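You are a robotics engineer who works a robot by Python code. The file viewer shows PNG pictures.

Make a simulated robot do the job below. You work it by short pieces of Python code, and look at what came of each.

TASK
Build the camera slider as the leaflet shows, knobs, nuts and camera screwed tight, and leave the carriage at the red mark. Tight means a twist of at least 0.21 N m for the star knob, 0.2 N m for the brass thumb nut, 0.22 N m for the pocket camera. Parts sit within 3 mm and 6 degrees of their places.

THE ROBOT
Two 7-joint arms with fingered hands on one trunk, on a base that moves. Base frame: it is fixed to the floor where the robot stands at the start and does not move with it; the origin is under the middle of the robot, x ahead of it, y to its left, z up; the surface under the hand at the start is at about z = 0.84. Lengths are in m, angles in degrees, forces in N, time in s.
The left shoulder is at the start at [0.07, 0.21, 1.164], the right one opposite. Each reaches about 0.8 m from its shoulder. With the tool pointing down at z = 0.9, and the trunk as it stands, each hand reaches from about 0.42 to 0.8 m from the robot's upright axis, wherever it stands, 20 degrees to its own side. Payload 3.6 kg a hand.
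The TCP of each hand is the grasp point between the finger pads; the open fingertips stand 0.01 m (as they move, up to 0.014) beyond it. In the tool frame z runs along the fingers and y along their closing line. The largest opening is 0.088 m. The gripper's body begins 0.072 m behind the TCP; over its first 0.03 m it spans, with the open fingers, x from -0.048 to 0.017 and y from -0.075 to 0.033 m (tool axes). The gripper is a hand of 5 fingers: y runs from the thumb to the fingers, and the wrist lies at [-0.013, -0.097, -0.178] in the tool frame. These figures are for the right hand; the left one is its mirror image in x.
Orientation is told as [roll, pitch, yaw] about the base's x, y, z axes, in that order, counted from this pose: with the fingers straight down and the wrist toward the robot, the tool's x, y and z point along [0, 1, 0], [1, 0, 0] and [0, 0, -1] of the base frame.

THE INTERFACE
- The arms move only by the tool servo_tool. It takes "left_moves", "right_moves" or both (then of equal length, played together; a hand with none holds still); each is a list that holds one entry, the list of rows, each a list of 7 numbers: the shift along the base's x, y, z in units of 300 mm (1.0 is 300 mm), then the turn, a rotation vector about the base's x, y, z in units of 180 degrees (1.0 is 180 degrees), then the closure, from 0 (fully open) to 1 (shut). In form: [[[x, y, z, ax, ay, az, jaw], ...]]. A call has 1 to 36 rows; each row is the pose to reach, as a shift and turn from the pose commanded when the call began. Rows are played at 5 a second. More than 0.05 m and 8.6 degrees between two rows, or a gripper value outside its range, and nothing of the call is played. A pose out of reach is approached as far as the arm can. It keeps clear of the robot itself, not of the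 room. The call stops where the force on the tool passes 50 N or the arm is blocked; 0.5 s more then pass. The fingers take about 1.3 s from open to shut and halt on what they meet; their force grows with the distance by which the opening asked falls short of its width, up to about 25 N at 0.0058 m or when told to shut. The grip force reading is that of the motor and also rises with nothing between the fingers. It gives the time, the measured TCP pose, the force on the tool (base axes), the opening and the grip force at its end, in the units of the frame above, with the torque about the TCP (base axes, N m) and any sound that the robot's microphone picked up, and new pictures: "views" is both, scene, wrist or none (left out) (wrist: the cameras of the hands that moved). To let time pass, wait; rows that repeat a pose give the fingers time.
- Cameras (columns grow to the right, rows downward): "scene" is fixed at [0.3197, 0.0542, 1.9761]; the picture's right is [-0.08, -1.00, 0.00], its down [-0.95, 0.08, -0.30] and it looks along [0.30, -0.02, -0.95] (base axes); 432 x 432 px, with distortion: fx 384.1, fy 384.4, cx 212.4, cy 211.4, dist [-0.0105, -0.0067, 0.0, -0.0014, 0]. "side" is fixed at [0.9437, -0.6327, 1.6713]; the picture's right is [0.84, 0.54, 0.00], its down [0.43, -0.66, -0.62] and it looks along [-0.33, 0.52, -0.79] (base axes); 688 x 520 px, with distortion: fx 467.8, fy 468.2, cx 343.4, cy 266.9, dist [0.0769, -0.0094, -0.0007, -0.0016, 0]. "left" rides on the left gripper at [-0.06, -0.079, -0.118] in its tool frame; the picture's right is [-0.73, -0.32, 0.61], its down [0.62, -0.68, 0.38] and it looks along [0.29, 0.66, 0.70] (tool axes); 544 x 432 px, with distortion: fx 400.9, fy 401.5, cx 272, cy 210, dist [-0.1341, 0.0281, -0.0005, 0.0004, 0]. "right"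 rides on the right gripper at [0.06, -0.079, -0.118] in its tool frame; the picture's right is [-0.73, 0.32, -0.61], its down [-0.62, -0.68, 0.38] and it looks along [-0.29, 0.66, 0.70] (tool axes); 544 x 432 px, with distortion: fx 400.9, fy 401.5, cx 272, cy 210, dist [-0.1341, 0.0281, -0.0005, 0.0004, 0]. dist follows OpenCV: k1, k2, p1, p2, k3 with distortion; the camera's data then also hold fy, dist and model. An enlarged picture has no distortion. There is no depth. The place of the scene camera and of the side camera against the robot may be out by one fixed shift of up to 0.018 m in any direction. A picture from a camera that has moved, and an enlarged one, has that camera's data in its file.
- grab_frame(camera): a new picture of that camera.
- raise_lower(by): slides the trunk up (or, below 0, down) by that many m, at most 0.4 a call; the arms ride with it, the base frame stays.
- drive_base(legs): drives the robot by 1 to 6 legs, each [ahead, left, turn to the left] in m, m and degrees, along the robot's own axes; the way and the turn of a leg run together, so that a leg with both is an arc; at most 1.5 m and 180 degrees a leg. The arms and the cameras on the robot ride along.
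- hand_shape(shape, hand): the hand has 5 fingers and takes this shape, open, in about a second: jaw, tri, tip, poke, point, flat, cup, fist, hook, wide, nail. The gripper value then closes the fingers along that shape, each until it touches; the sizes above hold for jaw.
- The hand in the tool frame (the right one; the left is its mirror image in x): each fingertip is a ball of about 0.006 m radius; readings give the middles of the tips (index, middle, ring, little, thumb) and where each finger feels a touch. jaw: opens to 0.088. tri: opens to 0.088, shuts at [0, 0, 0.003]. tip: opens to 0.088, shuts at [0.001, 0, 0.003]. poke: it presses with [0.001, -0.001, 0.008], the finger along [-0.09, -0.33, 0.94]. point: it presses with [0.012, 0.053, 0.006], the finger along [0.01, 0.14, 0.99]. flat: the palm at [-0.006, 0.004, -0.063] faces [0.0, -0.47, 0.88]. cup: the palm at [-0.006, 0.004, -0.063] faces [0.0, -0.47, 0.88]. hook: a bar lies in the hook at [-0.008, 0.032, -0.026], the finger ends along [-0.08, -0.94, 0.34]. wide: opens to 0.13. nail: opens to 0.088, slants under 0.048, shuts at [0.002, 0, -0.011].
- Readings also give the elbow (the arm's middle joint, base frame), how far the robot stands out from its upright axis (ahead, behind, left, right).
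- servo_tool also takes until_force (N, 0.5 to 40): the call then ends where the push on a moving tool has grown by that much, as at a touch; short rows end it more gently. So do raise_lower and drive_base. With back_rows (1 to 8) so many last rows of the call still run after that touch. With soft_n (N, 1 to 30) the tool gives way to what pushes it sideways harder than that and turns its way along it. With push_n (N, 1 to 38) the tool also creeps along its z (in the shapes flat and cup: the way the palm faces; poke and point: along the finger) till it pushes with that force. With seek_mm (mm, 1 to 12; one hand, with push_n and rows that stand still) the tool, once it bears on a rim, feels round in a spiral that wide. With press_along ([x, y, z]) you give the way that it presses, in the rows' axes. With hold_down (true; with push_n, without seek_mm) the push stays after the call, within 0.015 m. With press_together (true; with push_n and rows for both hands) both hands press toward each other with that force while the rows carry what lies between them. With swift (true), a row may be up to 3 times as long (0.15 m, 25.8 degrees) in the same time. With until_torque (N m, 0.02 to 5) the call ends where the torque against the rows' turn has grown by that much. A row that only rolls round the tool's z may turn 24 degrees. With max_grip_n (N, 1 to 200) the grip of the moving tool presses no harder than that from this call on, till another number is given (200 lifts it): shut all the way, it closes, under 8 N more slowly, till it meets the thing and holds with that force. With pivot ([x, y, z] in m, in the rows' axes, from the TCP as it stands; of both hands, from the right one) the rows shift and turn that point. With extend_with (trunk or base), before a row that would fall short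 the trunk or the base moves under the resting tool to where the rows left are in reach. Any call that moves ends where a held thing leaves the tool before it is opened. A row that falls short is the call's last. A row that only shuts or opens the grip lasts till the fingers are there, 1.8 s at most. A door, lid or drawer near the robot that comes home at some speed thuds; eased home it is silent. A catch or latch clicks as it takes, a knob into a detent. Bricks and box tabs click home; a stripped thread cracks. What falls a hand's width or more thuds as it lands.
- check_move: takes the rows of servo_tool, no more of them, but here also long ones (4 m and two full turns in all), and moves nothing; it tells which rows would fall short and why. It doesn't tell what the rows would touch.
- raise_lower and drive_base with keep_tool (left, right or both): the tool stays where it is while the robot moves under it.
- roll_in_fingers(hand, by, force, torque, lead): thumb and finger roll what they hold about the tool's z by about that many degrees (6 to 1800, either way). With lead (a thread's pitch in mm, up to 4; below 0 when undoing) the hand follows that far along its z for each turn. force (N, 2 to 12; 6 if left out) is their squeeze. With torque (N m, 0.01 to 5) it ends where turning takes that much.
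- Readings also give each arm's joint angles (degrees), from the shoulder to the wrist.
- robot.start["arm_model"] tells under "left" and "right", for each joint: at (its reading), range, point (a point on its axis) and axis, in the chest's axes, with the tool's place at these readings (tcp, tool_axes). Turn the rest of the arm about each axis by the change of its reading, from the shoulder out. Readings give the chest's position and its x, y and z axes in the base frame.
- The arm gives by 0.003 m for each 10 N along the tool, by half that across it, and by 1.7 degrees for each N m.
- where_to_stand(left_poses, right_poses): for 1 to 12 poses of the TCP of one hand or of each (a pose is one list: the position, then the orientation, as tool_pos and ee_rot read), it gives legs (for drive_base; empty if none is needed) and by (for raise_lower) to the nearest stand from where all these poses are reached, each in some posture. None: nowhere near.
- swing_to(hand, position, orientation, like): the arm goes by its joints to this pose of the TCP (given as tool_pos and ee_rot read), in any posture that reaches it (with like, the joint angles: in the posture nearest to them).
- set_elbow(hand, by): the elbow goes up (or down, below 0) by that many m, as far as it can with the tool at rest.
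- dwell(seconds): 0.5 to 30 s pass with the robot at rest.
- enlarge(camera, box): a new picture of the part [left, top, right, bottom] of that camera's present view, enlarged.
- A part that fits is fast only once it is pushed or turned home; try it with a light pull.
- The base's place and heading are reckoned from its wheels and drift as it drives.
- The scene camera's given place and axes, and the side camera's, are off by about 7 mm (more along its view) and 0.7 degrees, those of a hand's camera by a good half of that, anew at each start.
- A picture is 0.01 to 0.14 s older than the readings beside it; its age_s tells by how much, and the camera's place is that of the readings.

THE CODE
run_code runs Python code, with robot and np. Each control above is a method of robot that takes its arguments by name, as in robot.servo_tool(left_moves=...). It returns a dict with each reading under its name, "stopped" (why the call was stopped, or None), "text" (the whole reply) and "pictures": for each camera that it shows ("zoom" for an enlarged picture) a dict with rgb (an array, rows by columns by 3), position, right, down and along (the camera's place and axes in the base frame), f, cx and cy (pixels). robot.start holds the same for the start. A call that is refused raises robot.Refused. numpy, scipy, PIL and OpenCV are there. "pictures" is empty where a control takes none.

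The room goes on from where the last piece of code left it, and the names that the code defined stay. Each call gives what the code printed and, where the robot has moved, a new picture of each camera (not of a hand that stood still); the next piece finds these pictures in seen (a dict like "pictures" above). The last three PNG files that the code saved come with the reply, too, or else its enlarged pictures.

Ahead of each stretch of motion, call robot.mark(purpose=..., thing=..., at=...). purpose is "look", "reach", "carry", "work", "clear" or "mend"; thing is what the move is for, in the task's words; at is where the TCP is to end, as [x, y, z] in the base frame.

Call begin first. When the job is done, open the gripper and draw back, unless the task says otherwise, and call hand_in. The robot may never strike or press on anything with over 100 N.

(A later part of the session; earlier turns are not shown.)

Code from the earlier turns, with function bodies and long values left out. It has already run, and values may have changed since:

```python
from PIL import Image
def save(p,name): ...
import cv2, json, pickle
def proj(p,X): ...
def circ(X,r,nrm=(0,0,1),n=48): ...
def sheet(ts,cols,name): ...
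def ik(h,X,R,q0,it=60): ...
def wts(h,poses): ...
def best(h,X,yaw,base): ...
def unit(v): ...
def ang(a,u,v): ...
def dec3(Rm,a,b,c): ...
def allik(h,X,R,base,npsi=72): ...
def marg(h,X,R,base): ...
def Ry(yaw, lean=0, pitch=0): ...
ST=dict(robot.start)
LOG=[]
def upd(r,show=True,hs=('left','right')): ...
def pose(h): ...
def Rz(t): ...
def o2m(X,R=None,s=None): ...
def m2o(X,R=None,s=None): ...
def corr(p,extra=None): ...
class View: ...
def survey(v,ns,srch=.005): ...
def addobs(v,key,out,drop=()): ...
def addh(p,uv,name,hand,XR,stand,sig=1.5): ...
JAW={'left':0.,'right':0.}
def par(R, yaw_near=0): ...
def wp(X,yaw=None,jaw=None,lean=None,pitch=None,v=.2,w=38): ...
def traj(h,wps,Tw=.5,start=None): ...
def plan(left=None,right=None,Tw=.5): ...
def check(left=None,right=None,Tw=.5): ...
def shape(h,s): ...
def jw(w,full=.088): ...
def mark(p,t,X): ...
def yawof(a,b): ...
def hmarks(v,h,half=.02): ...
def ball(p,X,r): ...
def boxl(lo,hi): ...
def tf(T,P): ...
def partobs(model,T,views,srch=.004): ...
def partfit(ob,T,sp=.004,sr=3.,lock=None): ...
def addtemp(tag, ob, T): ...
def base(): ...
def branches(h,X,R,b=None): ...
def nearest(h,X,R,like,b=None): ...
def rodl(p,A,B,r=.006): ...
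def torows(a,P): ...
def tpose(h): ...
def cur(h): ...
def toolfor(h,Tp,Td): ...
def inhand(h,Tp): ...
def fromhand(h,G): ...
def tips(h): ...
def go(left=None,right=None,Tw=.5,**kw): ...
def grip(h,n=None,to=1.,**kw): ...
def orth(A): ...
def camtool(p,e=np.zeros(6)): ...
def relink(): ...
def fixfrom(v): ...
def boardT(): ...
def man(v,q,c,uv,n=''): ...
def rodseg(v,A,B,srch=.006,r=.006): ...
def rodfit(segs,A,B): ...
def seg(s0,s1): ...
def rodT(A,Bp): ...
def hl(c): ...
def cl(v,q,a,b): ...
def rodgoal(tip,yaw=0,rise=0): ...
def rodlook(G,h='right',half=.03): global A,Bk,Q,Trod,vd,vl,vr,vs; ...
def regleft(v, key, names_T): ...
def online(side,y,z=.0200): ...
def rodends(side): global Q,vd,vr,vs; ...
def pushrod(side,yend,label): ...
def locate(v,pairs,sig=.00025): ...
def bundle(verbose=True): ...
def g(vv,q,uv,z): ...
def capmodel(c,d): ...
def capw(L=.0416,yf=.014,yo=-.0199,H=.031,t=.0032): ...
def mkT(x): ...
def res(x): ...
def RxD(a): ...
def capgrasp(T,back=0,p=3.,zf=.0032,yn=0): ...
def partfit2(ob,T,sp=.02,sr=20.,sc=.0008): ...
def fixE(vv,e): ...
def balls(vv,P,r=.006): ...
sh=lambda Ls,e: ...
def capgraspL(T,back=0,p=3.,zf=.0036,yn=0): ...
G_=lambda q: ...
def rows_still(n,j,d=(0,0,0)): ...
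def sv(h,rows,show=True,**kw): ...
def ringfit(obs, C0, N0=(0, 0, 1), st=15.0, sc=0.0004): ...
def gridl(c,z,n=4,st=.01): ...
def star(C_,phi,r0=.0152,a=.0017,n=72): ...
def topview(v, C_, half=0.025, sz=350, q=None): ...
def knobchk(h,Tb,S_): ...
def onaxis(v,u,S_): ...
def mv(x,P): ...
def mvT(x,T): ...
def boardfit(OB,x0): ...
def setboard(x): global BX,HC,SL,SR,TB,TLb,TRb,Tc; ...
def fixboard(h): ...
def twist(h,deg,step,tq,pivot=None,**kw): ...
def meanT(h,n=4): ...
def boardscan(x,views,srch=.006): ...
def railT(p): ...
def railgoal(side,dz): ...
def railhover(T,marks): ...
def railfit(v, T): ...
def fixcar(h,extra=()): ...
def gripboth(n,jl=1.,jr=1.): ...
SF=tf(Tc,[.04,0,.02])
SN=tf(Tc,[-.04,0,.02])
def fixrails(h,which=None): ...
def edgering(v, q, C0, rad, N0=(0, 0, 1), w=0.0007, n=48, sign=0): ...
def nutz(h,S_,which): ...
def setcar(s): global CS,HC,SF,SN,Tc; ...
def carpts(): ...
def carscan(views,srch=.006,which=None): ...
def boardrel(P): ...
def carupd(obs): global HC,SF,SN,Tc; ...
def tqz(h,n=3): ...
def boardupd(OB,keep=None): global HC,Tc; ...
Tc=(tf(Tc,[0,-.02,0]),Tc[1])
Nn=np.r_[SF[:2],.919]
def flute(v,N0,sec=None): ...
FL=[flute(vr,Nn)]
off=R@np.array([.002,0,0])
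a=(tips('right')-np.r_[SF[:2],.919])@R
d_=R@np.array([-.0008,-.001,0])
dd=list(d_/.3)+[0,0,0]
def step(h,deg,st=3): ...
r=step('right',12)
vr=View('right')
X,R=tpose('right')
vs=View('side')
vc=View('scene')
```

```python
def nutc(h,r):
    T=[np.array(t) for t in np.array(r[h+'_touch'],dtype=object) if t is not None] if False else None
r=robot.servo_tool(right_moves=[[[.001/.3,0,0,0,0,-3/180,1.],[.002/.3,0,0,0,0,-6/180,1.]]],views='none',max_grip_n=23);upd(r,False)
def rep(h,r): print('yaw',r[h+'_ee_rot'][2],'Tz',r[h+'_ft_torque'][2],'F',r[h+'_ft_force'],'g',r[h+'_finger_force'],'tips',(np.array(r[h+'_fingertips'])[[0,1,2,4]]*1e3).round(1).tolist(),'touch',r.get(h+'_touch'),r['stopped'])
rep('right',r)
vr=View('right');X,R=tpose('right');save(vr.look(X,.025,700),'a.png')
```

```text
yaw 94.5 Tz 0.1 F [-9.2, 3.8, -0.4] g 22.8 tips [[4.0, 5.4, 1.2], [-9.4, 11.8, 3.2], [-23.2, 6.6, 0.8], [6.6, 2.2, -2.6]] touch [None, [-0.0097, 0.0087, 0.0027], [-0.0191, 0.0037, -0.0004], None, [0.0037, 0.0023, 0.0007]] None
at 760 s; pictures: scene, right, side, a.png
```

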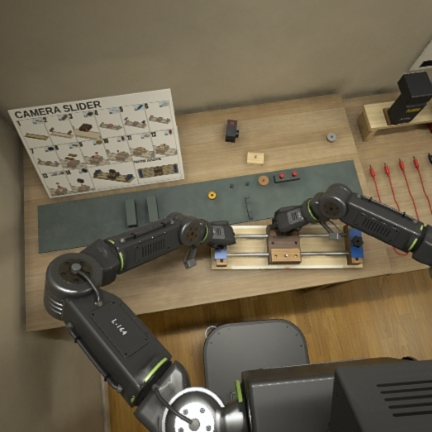

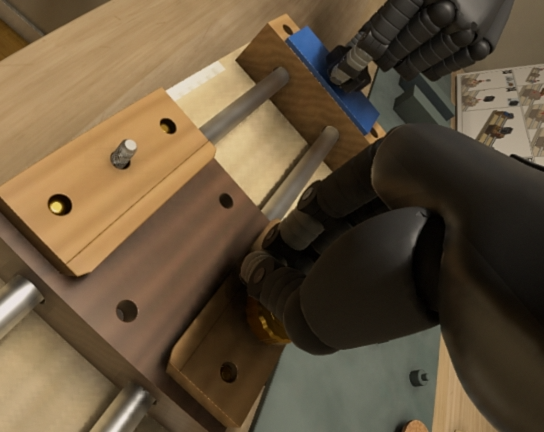

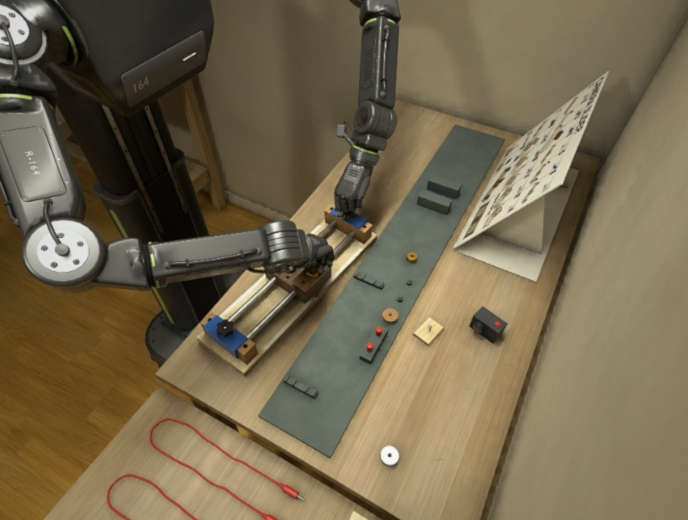

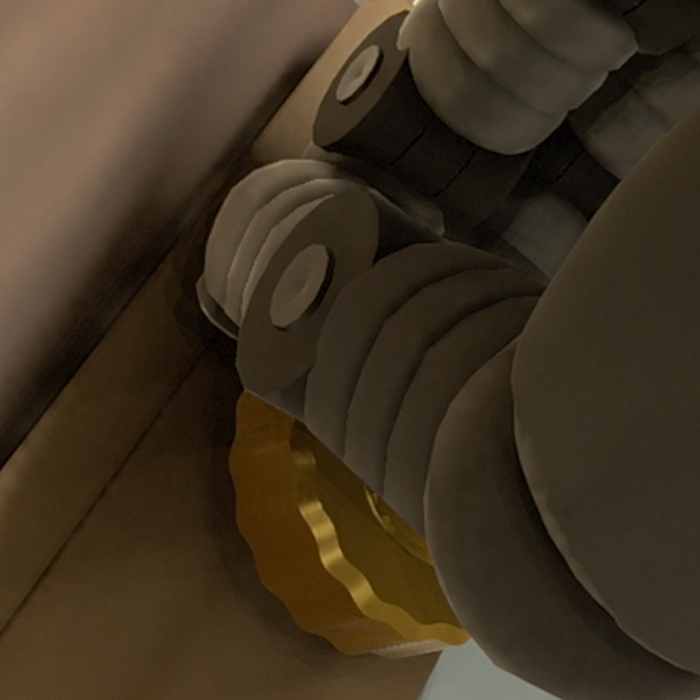

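```python
mark('mend','brass thumb nut',cur('right')[:3]+[0,0,.025])
JAW['right']=.85
r=grip('right',to=jw(.05))
X=cur('right')[:3];r=go(right=[wp(X+[0,-.01,.028],v=.08)])
vs=View('side');vc=View('scene');vr=View('right')
OB=boardscan(BX,(vs,vc),.012);Image.open('c.png').save('b.png');o=carscan([vc,vs],.010)
```

```text
t 762.6 stopped: None
  right [0.5805, -0.1737, 0.916] [0.1, -0.4, 94.5] F [0.6, -0.6, 0.1] T [0.0, 0.02, -0.01] w 0.053 g 0.0 q [49.9, 34.7, -75.5, 90.3, 86.4, -54.3, -52.1]
   | left_mean force: [-1.03, -1.75, -0.04]
   | left_touch: [[0.0018, 0.0147, 0.0037], -, -, -, [0.0018, -0.0146, 0.0027]]
   | right_mean force: [-0.51, 0.64, 0.29]
   | right joints allow a turn about the tool's z of: [90.0, -130.0]
   tips [[0.0045, 0.0317, 0.0037], [-0.0088, 0.031, 0.0029], [-0.0235, 0.0317, -0.001], [-0.036, 0.0331, -0.0103], [-0.0003, -0.036, 0.0019]]
t 764.0 stopped: None
  right [0.5836, -0.1892, 0.9454] [0.0, -0.3, 93.9] F [-0.1, -0.4, 0.7] T [-0.03, 0.02, 0.01] w 0.0508 g 0.1 q [51.8, 37.7, -73.8, 93.9, 87.9, -56.9, -50.4]
   | left_touch: [[0.0006, 0.015, 0.003], -, -, -, [0.002, -0.0141, 0.0015]]
   | right joints allow a turn about the tool's z of: [90.0, -130.0]
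at 764 s; pictures: scene, right, side, b.png, c.png
```

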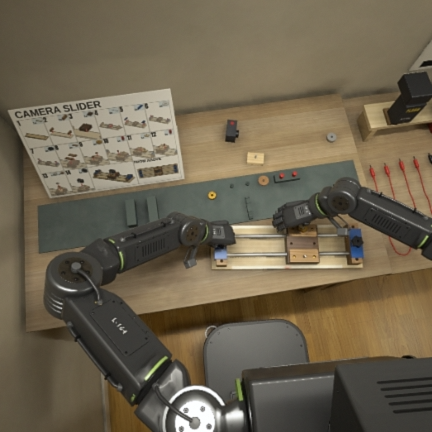

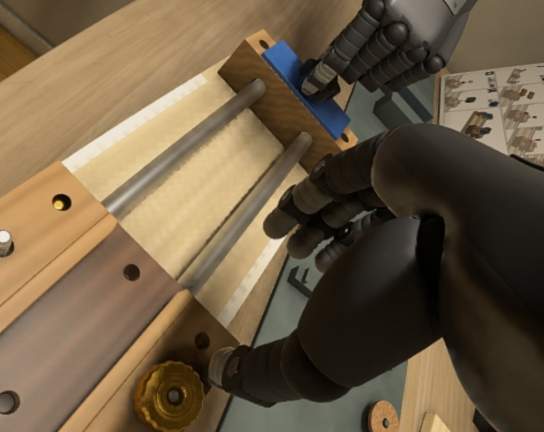

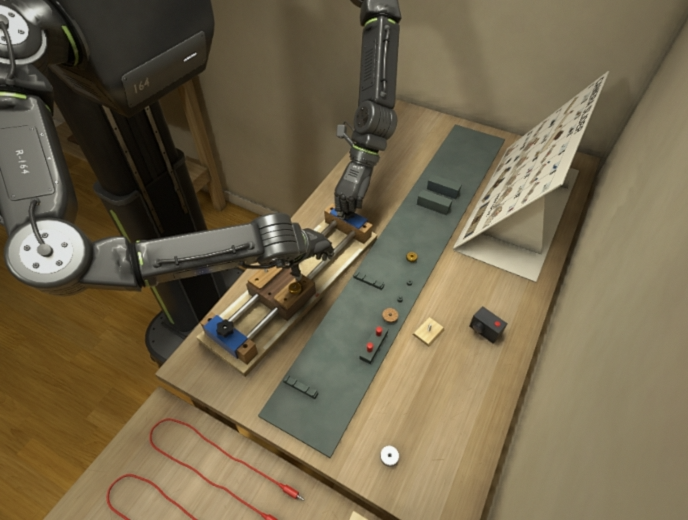

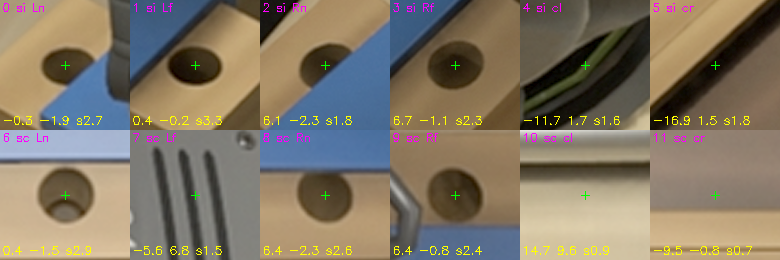

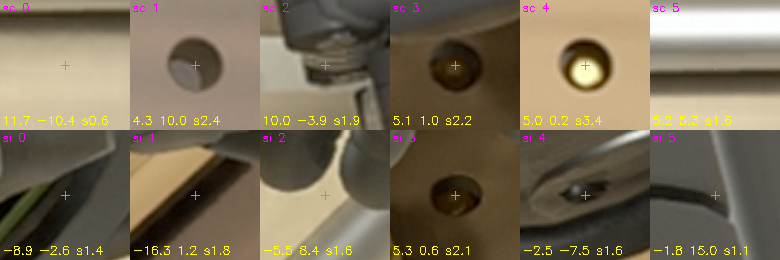

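```python
boardupd(OB,keep=[0,1,3,6,8,9])
Tc=(tf(Tc,[.0045,-.056,0]),Tc[1]);HC={s_:tf(Tc,[0,s_*.033,0]) for s_ in(1,-1)}
carupd([(vc,0),(vc,1),(vc,4),(vc,5)])
b=base()
for yaw in(-45,-60,-75,-90):
    print(yaw,[int(marg('left',HC[1]+[0,0,.008],Ry(yaw,0,p),b)) for p in(-10,-20,-30,-40)])
print({y:int(marg('right',SF,Ry(y),b)) for y in(20,40,60,80,100)})
save(vc.look(Tc[0],.09,700,lines=[circ(p,.0035) for p in carpts()]),'a.png')
```

```text
board shift mm [12.9 -2.4] turn -4.48 res [-0.4, -0.1, 0.1, 0.1, 0.2, -0.3, 0.2, 0.2, -0.0, 0.0, -0.1, -0.0]
carriage [ 0.5427 -0.2259  0.897 ] yaw -5.49 rel to board [  1.  -41.5] res [0.9, 0.2, 1.2, 0.3, 0.2, -0.3, 0.3, -0.5]
-45 [34, 39, 40, 44]
-60 [42, 42, 44, 48]
-75 [48, 48, 51, 53]
-90 [46, 49, 50, 49]
{20: 29, 40: 34, 60: 39, 80: 44, 100: 38}
at 764 s; pictures: a.png
```

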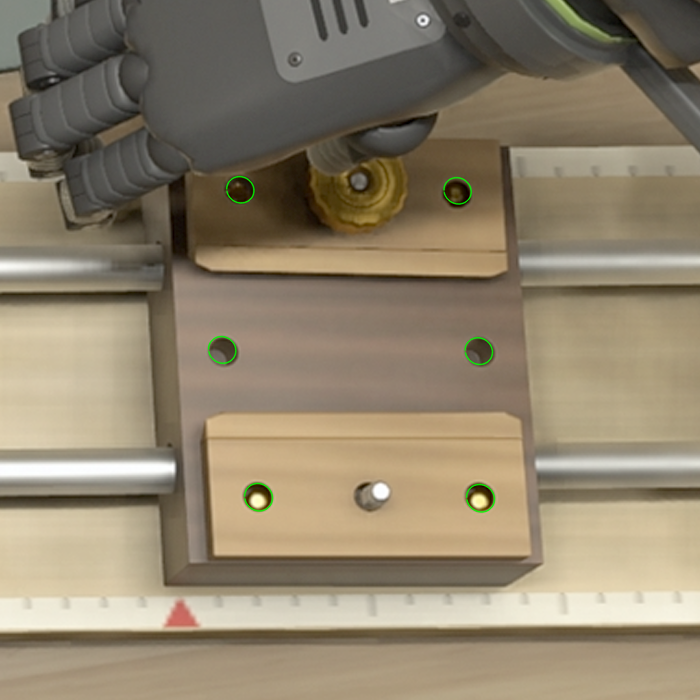

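```python
mark('mend','carriage (hold it down for the brass thumb nut)',HC[1]+[0,0,.008])
JAW['left']=jw(.027);X=cur('left')[:3]
WL=[wp(X+[0,0,.0005],jaw=jw(.042),v=.002),wp(X+[0,-.005,.035],v=.1),wp(X+[-.008,-.07,.05],yaw=-70,pitch=-15)]
WR=[wp(np.r_[SF[:2],.95],yaw=65,lean=0,pitch=0,v=.05)]
r=go(left=WL,right=WR)
shape('left','poke');shape('right','tip')
tl=np.array(ST['left_fingertips'])[0];Rl=Ry(-60,0,-26);Xh=HC[1]+[0,0,.005]-Rl@tl;print(Xh)
WL=[wp(Xh+[0,.004,.035],yaw=-60,pitch=-26,lean=0,v=.12),wp(Xh+[0,0,.012],v=.05)]
WR=[wp(np.r_[SF[:2],.938],jaw=jw(.036),v=.01)]
c=check(left=WL,right=WR)
```

```text
t 766.6 stopped: None
  left [0.5483, -0.0656, 0.9717] [0.4, -14.9, -69.9] F [0.2, -0.4, 0.0] T [0.01, 0.03, 0.02] w 0.0412 g 0.1 q [70.3, 51.6, -107.9, 114.7, 57.7, -14.2, 5.5]
  right [0.5826, -0.2273, 0.9491] [-0.1, 0.0, 65.4] F [-0.6, -0.7, -0.4] T [0.0, -0.03, -0.06] w 0.0508 g 0.1 q [45.8, 47.8, -71.6, 106.4, 66.1, -46.6, -13.3]
   | left joints allow a turn about the tool's z of: [0.0, -70.0]
   | right joints allow a turn about the tool's z of: [60.0, -160.0]
left poke 0.0 [[-0.0015, 0.0032, 0.0027], [0.0081, -0.0031, -0.0374], [0.0212, -0.0066, -0.0415], [0.0332, -0.0073, -0.047], [-0.0082, 0.0014, -0.0314]]
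right tip 0.0791 [[0.0003, 0.0464, 0.0035], [-0.0073, -0.0034, -0.0362], [-0.0212, -0.0059, -0.0436], [-0.0313, -0.0077, -0.0469], [0.0001, -0.0502, 0.0006]]
[ 0.5476 -0.1912  0.9042]
11 rows: every row is in reach
left fingertips at the last pose, as now bent (base frame): [[0.546, -0.192, 0.914], [0.545, -0.17, 0.95], [0.553, -0.158, 0.955], [0.561, -0.151, 0.959], [0.535, -0.178, 0.946]]
right fingertips at the last pose, as now bent (base frame): [[0.602, -0.188, 0.935], [0.589, -0.236, 0.976], [0.599, -0.245, 0.981], [0.608, -0.249, 0.988], [0.561, -0.276, 0.937]]
at 769 s; pictures: scene, right, left, side
```

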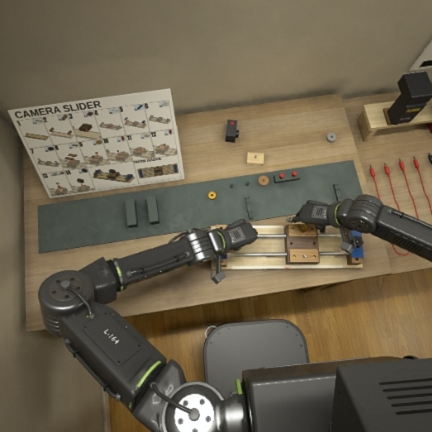

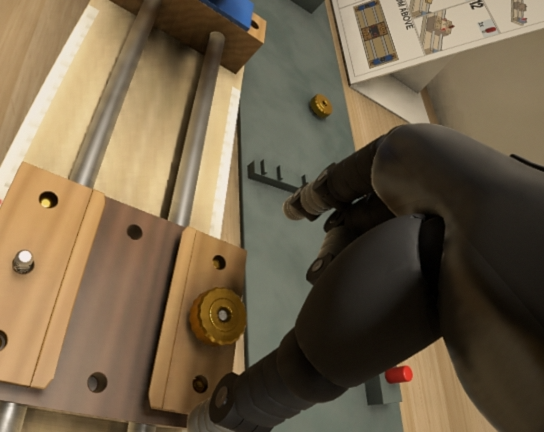

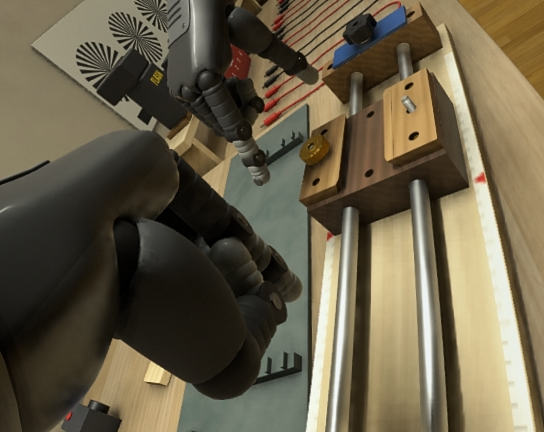

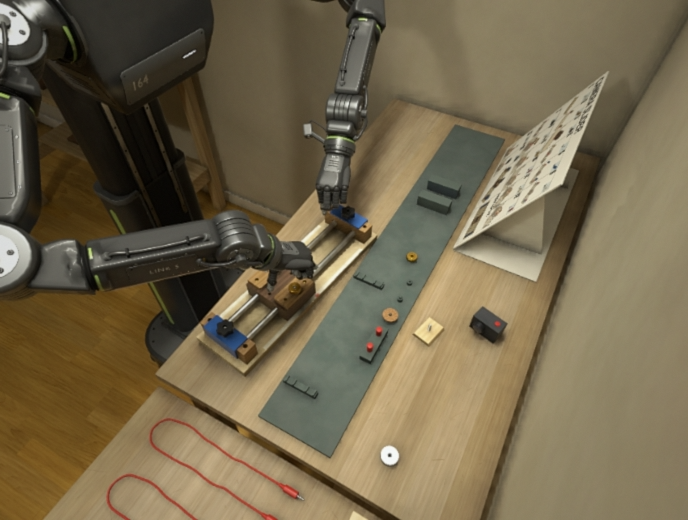

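```python
Rl=Ry(-50,8,-28);Xh=HC[1]+[0,0,.005]-Rl@tl;print(Xh)
WL=[wp(Xh+[-.004,.012,.035],yaw=-50,pitch=-28,lean=8,v=.12),wp(Xh+[0,0,.008],v=.05)]
WR=[wp(np.r_[SF[:2],.945],jaw=jw(.036),v=.005),wp(np.r_[SF[:2],.934],v=.02)]
c=check(left=WL,right=WR)
if 'every row' in c['text']:
    r=go(left=WL,right=WR)
    vr,ts=fixrails('right',[1,2,3,4]);vl,ts2=fixrails('left',[1,4,5]);sheet(ts+ts2,7,'c.png')
    print('left tip-hole',((tips('left')[0]-HC[1])*1e3).round(1));a=tips('right')[[0,4]]-np.r_[SF[:2],.919];print((a*1e3).round(1),a.mean(0)*1e3)
    vs=View('side');sheet([G_(v.look(HC[1]+[0,0,.03],.08,600)).astype(np.uint8) for v in(vs,View('scene'))],2,'a.png')
```

```text
[ 0.5469 -0.191   0.9044]
11 rows: every row is in reach
left fingertips at the last pose, as now bent (base frame): [[0.546, -0.192, 0.91], [0.536, -0.173, 0.946], [0.54, -0.16, 0.953], [0.545, -0.151, 0.958], [0.528, -0.183, 0.941]]
right fingertips at the last pose, as now bent (base frame): [[0.602, -0.187, 0.931], [0.589, -0.236, 0.973], [0.599, -0.244, 0.98], [0.607, -0.248, 0.985], [0.561, -0.276, 0.933]]
t 773.9 stopped: None
  left [0.5467, -0.1917, 0.9125] [7.6, -27.9, -50.3] F [0.1, -0.1, 0.5] T [0.01, 0.0, -0.02] w 0.0 g 0.1 q [15.9, 24.5, -64.7, 105.0, -14.0, -31.5, 35.9]
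  right [0.5831, -0.2312, 0.934] [0.0, 0.0, 65.4] F [0.8, 0.8, 0.2] T [0.02, 0.02, -0.01] w 0.0341 g 0.0 q [44.5, 47.4, -72.0, 104.2, 66.3, -44.9, -15.4]
   | left joints allow a turn about the tool's z of: [90.0, -60.0]
   | right joints allow a turn about the tool's z of: [70.0, -160.0]
res mm [[-0.01, -0.32], [-0.24, -0.03], [0.63, 0.24]]
right true-read [-0.3  0.9 -0.9] true [ 0.5828 -0.2303  0.9331]
res mm [[0.13, 0.14], [0.05, -0.25], [-0.21, 0.1]]
left true-read [ 0.8  0.4 -0.5] true [ 0.5475 -0.1913  0.912 ]
left tip-hole [ 0.6 -0.3 12.6]
[[ 10.2  21.6  10.4]
 [-10.1 -23.3  11.6]] [ 0.066  -0.8803 10.9915]
at 774 s; pictures: scene, right, left, side, c.png, a.png
```

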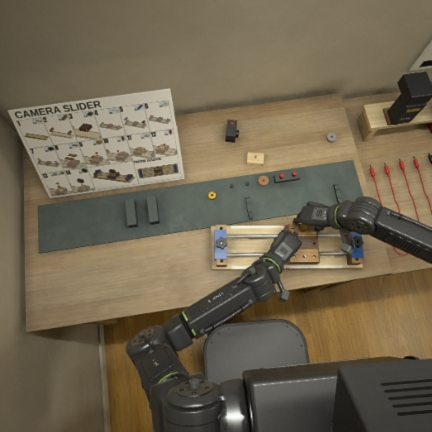

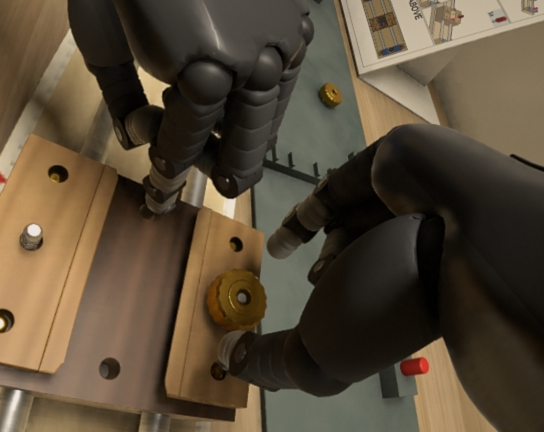

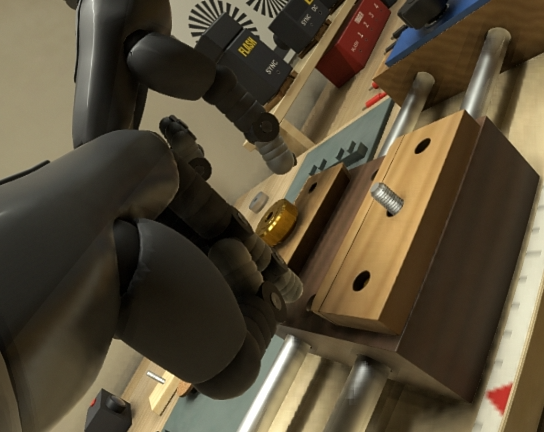

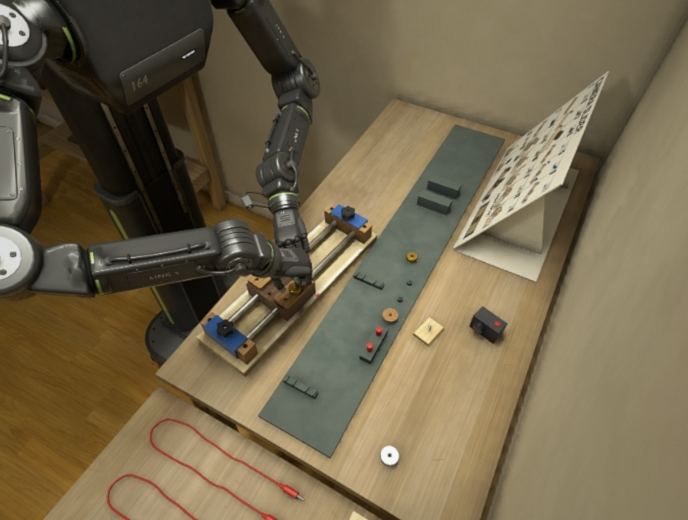

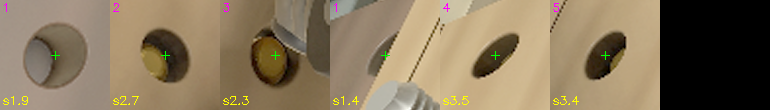

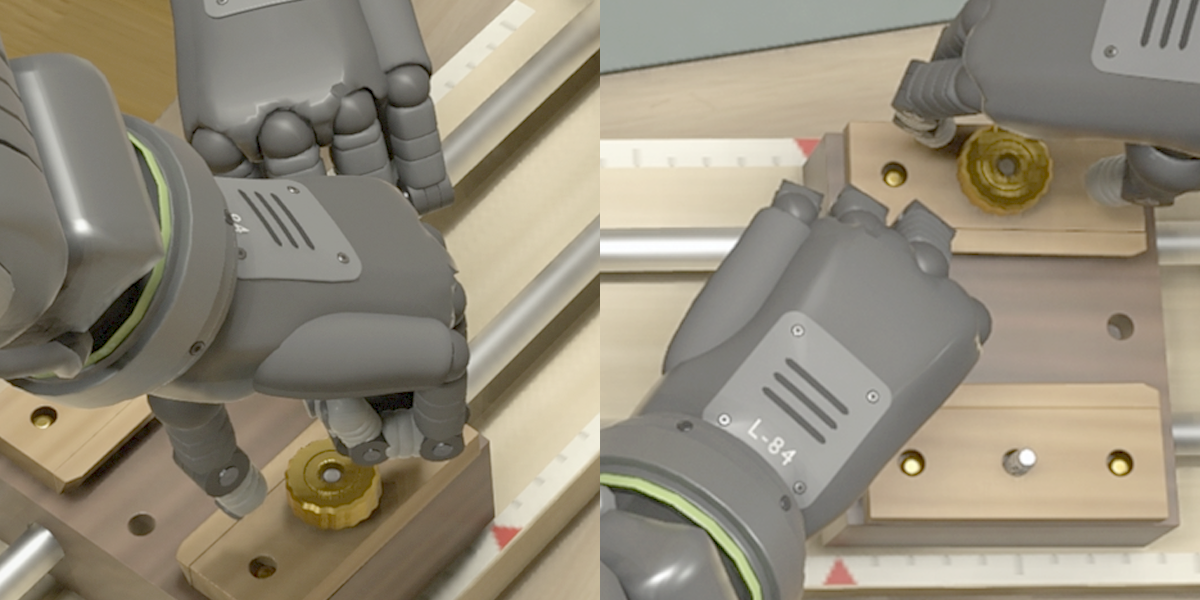

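```python
mark('work','carriage (hold it down for the brass thumb nut)',Xh)
r=sv('left',[[[-.0005/.3,.0003/.3,-.003/.3,0,0,0,0.],[-.0005/.3,.0003/.3,-.0055/.3,0,0,0,0.]]+[[-.0005/.3,.0003/.3,-.0055/.3,0,0,0,0.]]*6],push_n=18,hold_down=True,press_along=[0,0,-1]);print(r['left_fingertips'])
vc=View('scene');vs=View('side');o=carscan([vc,vs],.004,which=[1,2,3,4,5])
```

```text
t 775.9 stopped: None
  left [0.5444, -0.1902, 0.9043] [7.5, -28.7, -49.8] F [-2.4, 1.3, 18.0] T [-0.09, -0.07, -0.05] w 0.0 g 0.0 q [14.0, 23.7, -63.3, 102.8, -16.3, -28.7, 36.6]
   | left_mean force: [-2.92, 3.76, 19.75]
   | left_still pressing with: 18
   | left_touch: [[-0.0042, 0.004, 0.0081], -, -, -, -]
   | right_mean force: [0.24, 0.06, -0.01]
   | left joints allow a turn about the tool's z of: [260.0, -50.0]
[[-0.002, 0.001, 0.004], [0.0079, -0.0028, -0.0393], [0.021, -0.0059, -0.0472], [0.0309, -0.0071, -0.0527], [-0.0049, -0.0028, -0.0352]]
at 776 s; pictures: scene, left, side, c.png
```

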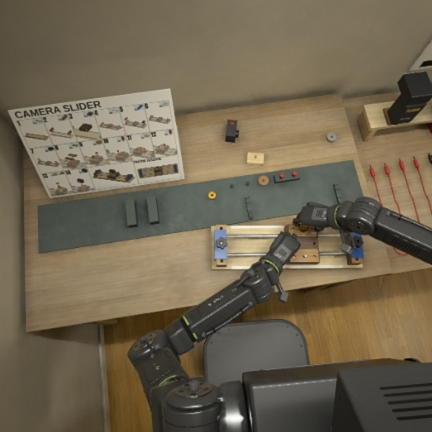

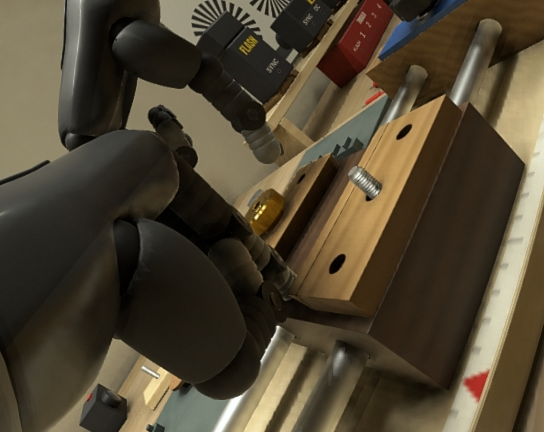

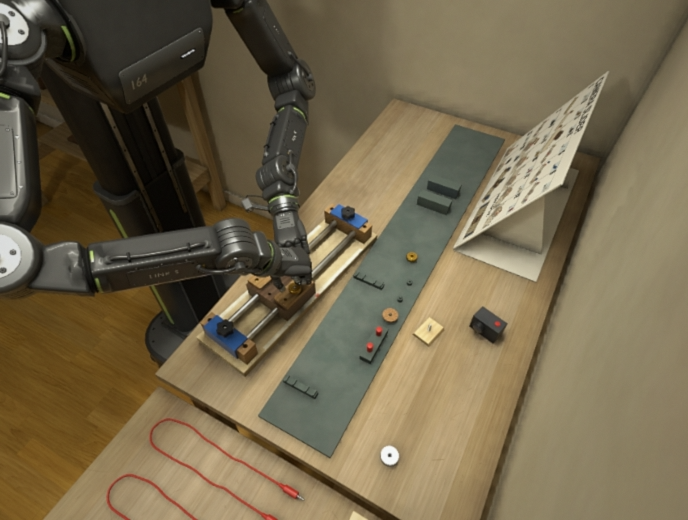

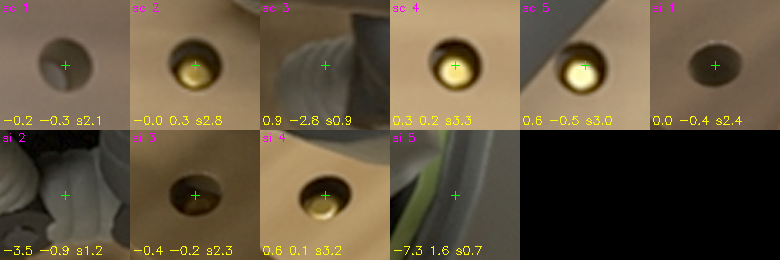

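```python
vr,ts=fixrails('right',[1,2,3]);Nn=np.r_[SF[:2],.919]
FL.append(flute(vr,Nn))
mark('work','brass thumb nut',np.r_[SF[:2],.9176])
r=go(right=[wp(np.r_[SF[:2]+[0,.0005],.9176],jaw=jw(.033),v=.04)],hold=1);print(r['right_fingertips'])
vr,ts=fixrails('right',[1,2,4]);X,R=tpose('right');a=(tips('right')[[0,4]]-Nn)@R;print((a*1e3).round(1),a.mean(0)*1e3)
FL.append(flute(vr,Nn));Image.fromarray(np.vstack(FL)).save('a.png')
```

```text
res mm [[-0.01, -0.34], [-0.2, 0.1], [0.64, 0.09]]
right true-read [ 0.6 -0.   0.4] true [ 0.5817 -0.2293  0.9341]
t 778.3 stopped: None
  right [0.584, -0.2305, 0.9181] [-0.1, 0.0, 65.4] F [-0.1, -0.2, 0.7] T [0.02, -0.05, -0.04] w 0.0323 g 0.1 q [43.4, 46.1, -72.5, 101.2, 66.5, -43.1, -17.4]
   | left_still pressing with: 18
   | left_touch: [[-0.0045, 0.0025, 0.0085], -, -, -, -]
   | right joints allow a turn about the tool's z of: [70.0, -160.0]
[[0.0005, 0.0231, 0.0036], [-0.0068, -0.0024, -0.04], [-0.0213, -0.0062, -0.0465], [-0.0309, -0.0064, -0.0522], [0.0004, -0.023, 0.0029]]
res mm [[0.02, -0.12], [-0.04, 0.13]]
right true-read [-0.4  0.9 -1.4] true [ 0.5836 -0.2296  0.9167]
[[ -0.4  23.6   5.9]
 [ -0.5 -22.5   5.2]] [-0.475   0.5428  5.5103]
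at 778 s; pictures: scene, right, side, a.png
```

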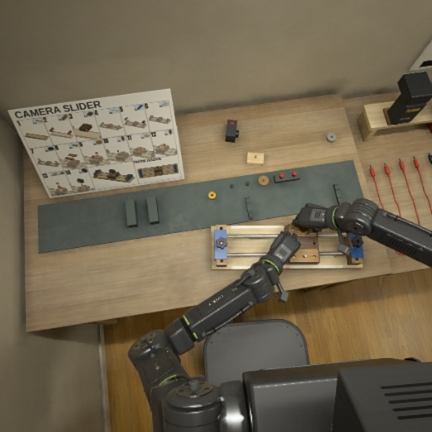

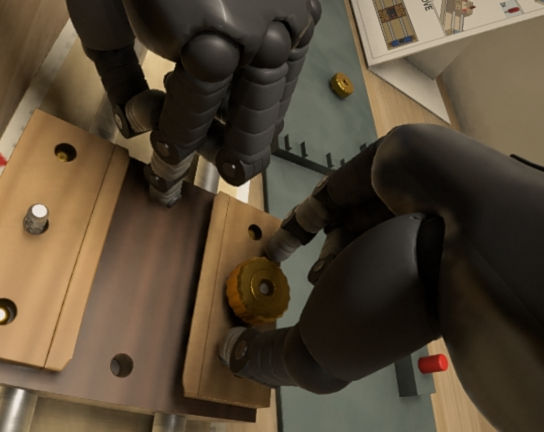

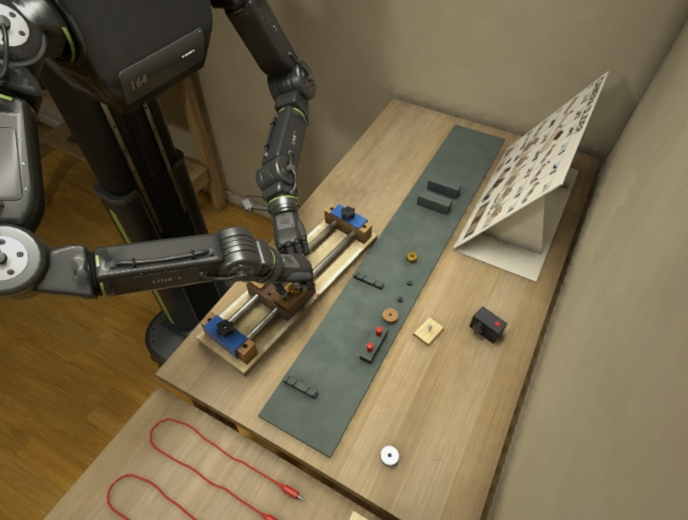

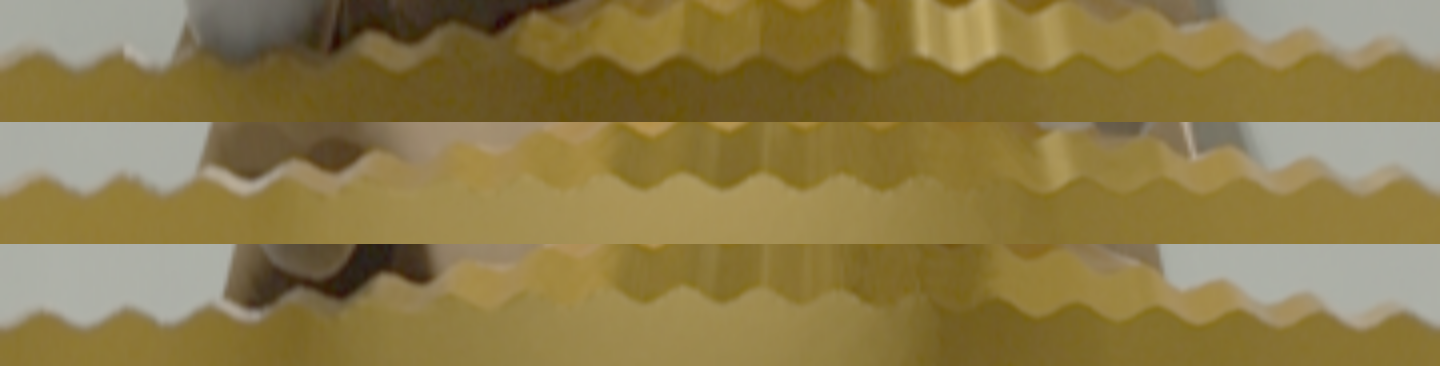

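```python
r=robot.roll_in_fingers(hand='right',by=120,torque=.24,force=12);upd(r);print(r['right_fingertips'])
vc=View('scene');vs=View('side');o=carscan([vc,vs],.004,which=[1,2,3,4,5])
vr,ts=fixrails('right',[1,2,4]);FL.append(flute(vr,Nn));Image.fromarray(np.vstack(FL[2:])).save('a.png')
```

```text
t 831.7 stopped: it turns too hard, or the strokes slip, at about 0.07 N m
  left [0.5467, -0.1923, 0.9035] [7.7, -28.5, -49.9] F [1.3, -3.4, 17.2] T [0.02, 0.06, -0.02] w 0.0 g 0.1 q [14.2, 23.4, -63.5, 102.7, -16.1, -29.1, 36.4]
  right [0.5943, -0.2229, 0.92] [-0.3, -0.8, 87.7] F [-0.6, -0.1, -0.5] T [0.04, -0.01, -0.03] w 0.0403 g 0.1 q [47.1, 40.5, -71.5, 90.1, 88.0, -52.6, -53.4]
   | left_still pressing with: 18
   | left_touch: [[-0.0017, -0.0056, 0.0026], -, -, -, -]
   | fingers rolled: 87.0
   | strokes: 4
   | stopped: it turns too hard, or the strokes slip, at about 0.07 N m
[[0.0001, 0.025, 0.0032], [-0.0069, -0.0049, -0.0398], [-0.0205, -0.0064, -0.0471], [-0.0294, -0.0068, -0.0529], [0.0001, -0.0268, 0.0013]]
res mm [[0.0, -0.05], [0.05, 0.11]]
right true-read [ 1.4  0.6 -2.2] true [ 0.5957 -0.2223  0.9178]
at 832 s; pictures: scene, right, side, c.png, a.png
```

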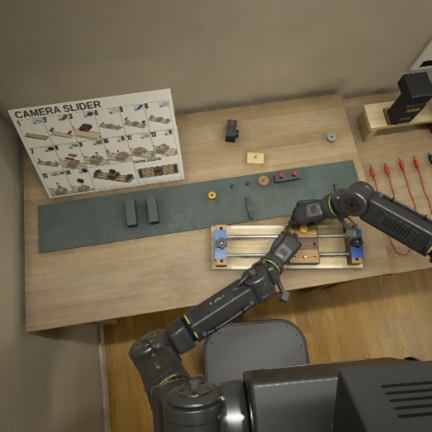

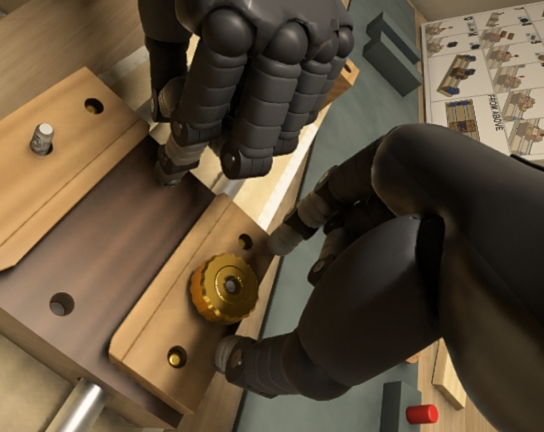

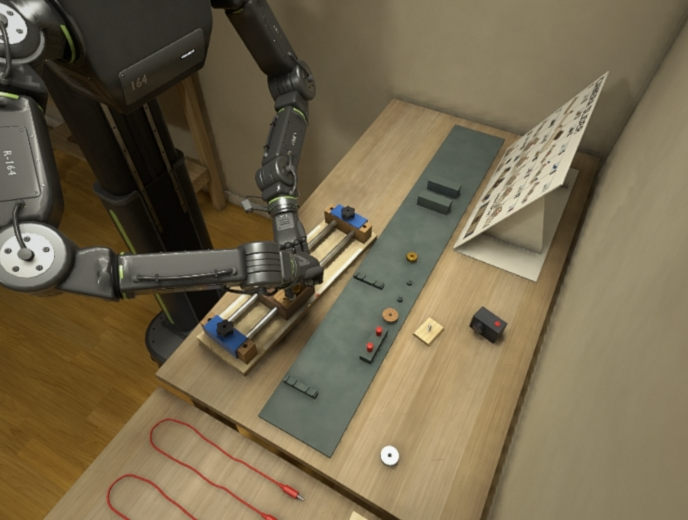

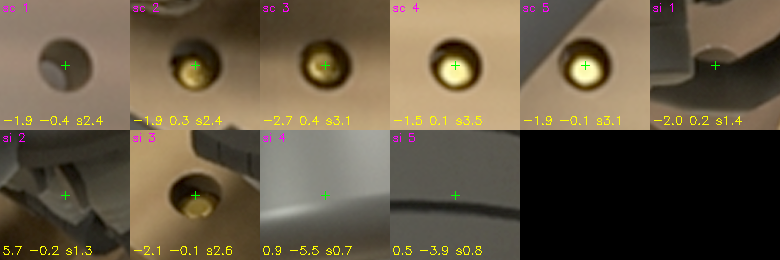

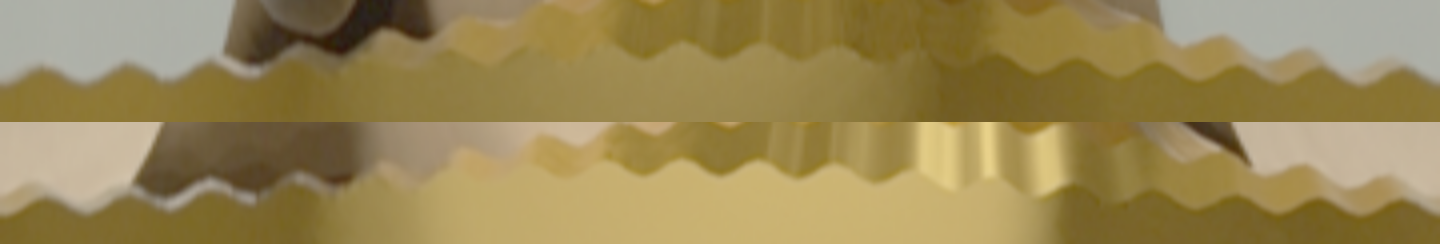

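```python
print(ST['left_fingertips']);carupd([(vc,1),(vc,2),(vc,3),(vs,3)])
vr,ts=fixrails('right',[1,2,3]);vl=View('left')
sheet([G_(vr.look(HC[1]+[0,0,.012],.03,600,lines=[circ(HC[1],.0035)])).astype(np.uint8),G_(vl.look(HC[1]+[0,0,.012],.03,600)).astype(np.uint8)],2,'a.png')
```

```text
[[-0.0028, -0.0048, 0.0011], [0.0079, -0.0028, -0.0393], [0.021, -0.0059, -0.0472], [0.0309, -0.0071, -0.0527], [-0.0049, -0.0028, -0.0352]]
carriage [ 0.5406 -0.2257  0.897 ] yaw -5.36 rel to board [ -1.1 -41.5] res [-2.2, 0.5, -2.4, 0.1, -1.4, -0.2, -1.9, 0.4]
res mm [[-0.09, -0.2], [-0.17, -0.14], [0.32, 0.71]]
right true-read [-0.5  0.6 -1.9] true [ 0.5938 -0.2223  0.9181]
at 832 s; pictures: a.png
```

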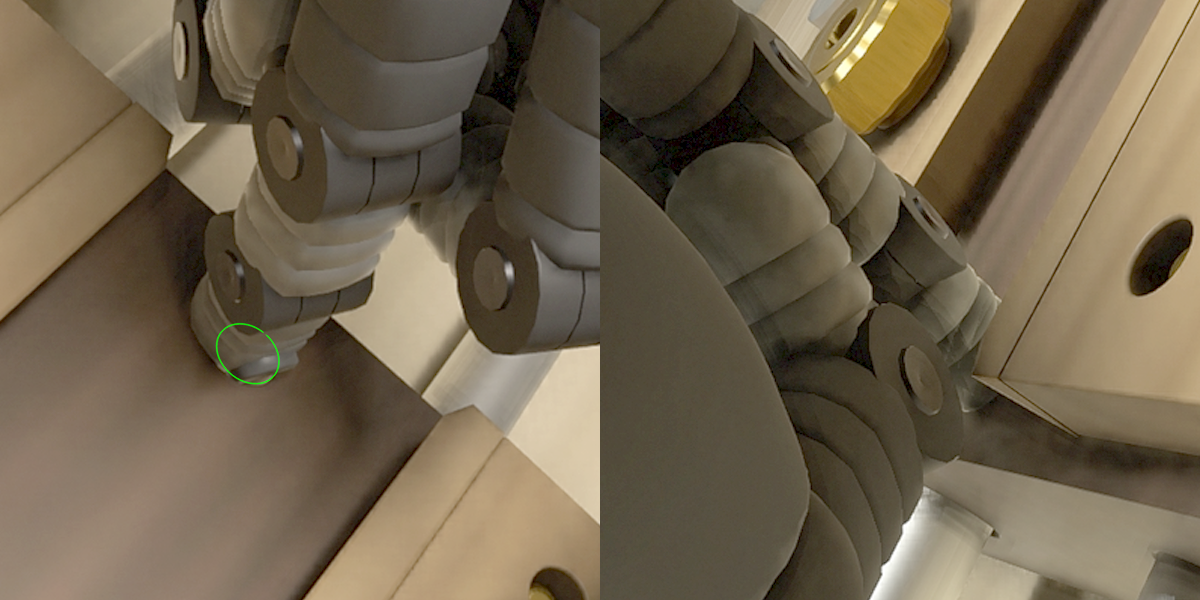

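```python
Nn=np.r_[SF[:2],.919]
shape('right','jaw')
R=Ry(92);Xn=np.r_[(SF+R@[.0015,-.0005,0])[:2],.9178]
r=go(right=[wp(Xn+[0,0,.001],yaw=92,lean=0,pitch=0,jaw=jw(.06),v=.03),wp(Xn,jaw=jw(.033),v=.002)],hold=1);print(r['right_fingertips'])
vr,ts=fixrails('right',[1,2,3,4]);sheet(ts,4,'c.png');X,R=tpose('right');a=(tips('right')-Nn)@R;print((a*1e3).round(1),'nut in tool',(Nn-X)@R*1e3)
```

```text
right jaw 0.0806 [[0.0037, 0.049, 0.0016], [-0.0092, 0.047, 0.0042], [-0.0232, 0.0441, 0.0014], [-0.0365, 0.0397, -0.0118], [0.0003, -0.0494, 0.0003]]
t 835.8 stopped: None
  right [0.579, -0.2317, 0.9157] [-0.1, 0.1, 92.0] F [2.7, -0.7, 0.6] T [0.06, 0.09, -0.05] w 0.0342 g 0.0 q [46.7, 41.9, -71.9, 91.8, 89.0, -54.8, -57.0]
   | left_still pressing with: 18
   | left_touch: [[-0.0019, -0.0053, 0.0028], [0.0155, 0.0325, -0.0229], -, -, -]
   | right_touch: [[0.0116, 0.0343, -0.0233], -, -, -, -]
   | right joints allow a turn about the tool's z of: [90.0, -140.0]
[[0.0053, 0.0217, 0.0029], [-0.009, 0.0226, 0.0026], [-0.0225, 0.0226, 0.0002], [-0.0359, 0.0249, -0.0095], [0.0001, -0.0236, 0.0021]]
res mm [[0.23, -0.01], [-1.13, -2.01], [0.77, 0.16], [-0.33, 0.06]]
right true-read [-0.8  1.2  1.4] true [ 0.5782 -0.2305  0.9171]
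[[  7.6  20.7   4.8]
 [ -6.7  21.6   4.5]
 [-20.2  21.6   2.1]
 [-33.6  23.9  -7.6]
 [  2.4 -24.6   4. ]] nut in tool [-2.2525  1.0215 -1.8957]
at 836 s; pictures: scene, right, side, c.png
```

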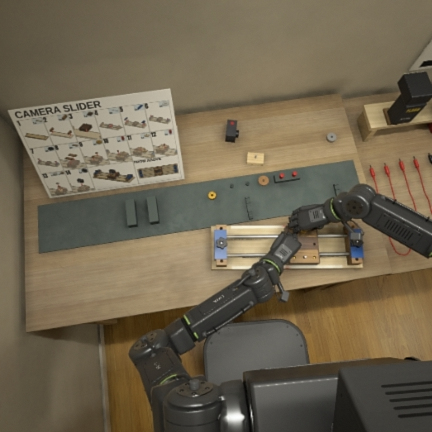

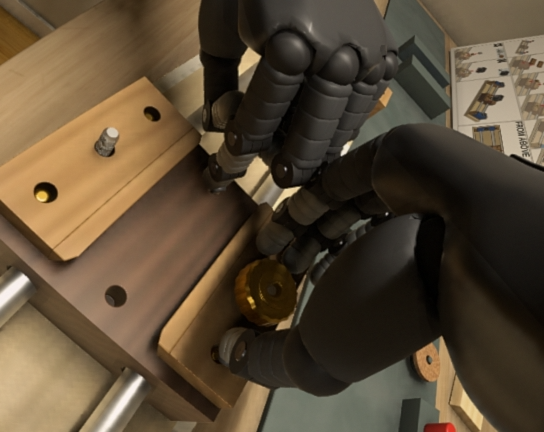

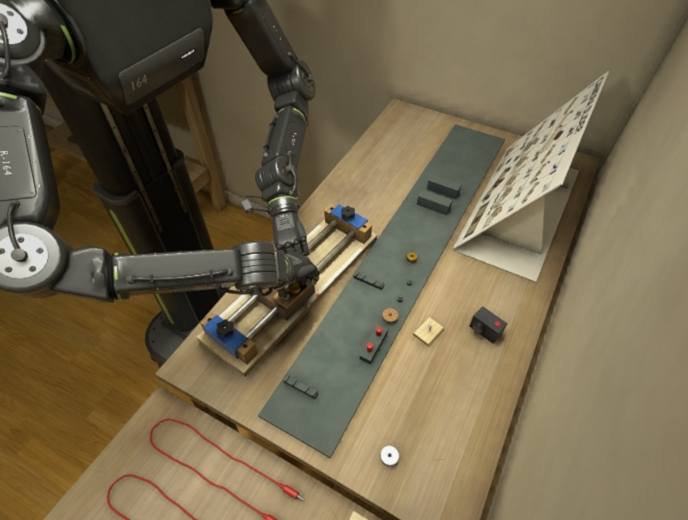

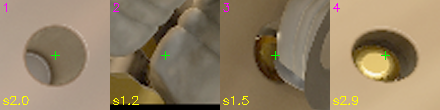

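```python
R=Ry(80);Xn=np.r_[(SF+R@[.0015,-.0005,0])[:2],.9174]
r=go(right=[wp(Xn,yaw=80,lean=0,pitch=0,v=.01)])
r=grip('right',18);rep('right',r)
def nutin(h,idx):
    v=View(h);X,R=tpose(h);N0=np.r_[SF[:2],.919] if h=='right' else np.r_[SN[:2],.919]
    return v
vr=View('right');X,R=tpose('right');q=vr.look(X,.022,600,lines=[circ(X+R@[-.0015,.0005,-.0016],.00715)]);Image.fromarray((255*(q['rgb']/255.)**.55).astype(np.uint8)).save('a.png')
```

```text
t 837.4 stopped: None
  right [0.5798, -0.2287, 0.916] [0.1, -0.1, 80.1] F [-0.4, -0.8, 0.3] T [-0.02, 0.01, 0.02] w 0.033 g 0.1 q [44.8, 44.0, -71.7, 96.4, 80.6, -48.5, -40.8]
   | left_still pressing with: 18
   | left_touch: [[-0.0026, -0.0065, 0.0029], -, -, -, -]
   | right_touch: [[0.0083, 0.0229, 0.01], -, -, -, -]
   | right joints allow a turn about the tool's z of: [80.0, -150.0]
t 838.4 stopped: None
  right [0.5799, -0.2284, 0.9164] [0.0, -0.1, 80.1] F [-0.1, 0.3, 1.7] T [0.0, -0.02, 0.06] w 0.0177 g 17.0 q [44.8, 44.0, -71.7, 96.5, 80.5, -48.5, -40.7]
   | left_mean force: [1.56, -3.1, 17.35]
   | left_still pressing with: 18
   | left_touch: [[-0.0025, -0.0071, 0.0029], -, -, -, -]
   | right_mean force: [0.13, 0.27, 1.11]
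   | right_touch: [[0.0054, 0.0121, 0.0057], [-0.0083, 0.0109, 0.0035], -, -, [-0.0007, -0.0135, 0.0029]]
   | right joints allow a turn about the tool's z of: [80.0, -150.0]
   tips [[0.0051, 0.0137, 0.0037], [-0.0087, 0.0142, 0.0035], [-0.0227, 0.0091, 0.0008], [-0.0359, 0.0122, -0.0104], [-0.0003, -0.0189, 0.0026]]
yaw 80.1 Tz 0.06 F [-0.1, 0.3, 1.7] g 17.0 tips [[5.1, 13.7, 3.7], [-8.7, 14.2, 3.5], [-22.7, 9.1, 0.8], [-0.3, -18.9, 2.6]] touch [[0.0054, 0.0121, 0.0057], [-0.0083, 0.0109, 0.0035], None, None, [-0.0007, -0.0135, 0.0029]] None
at 838 s; pictures: scene, right, side, a.png
```

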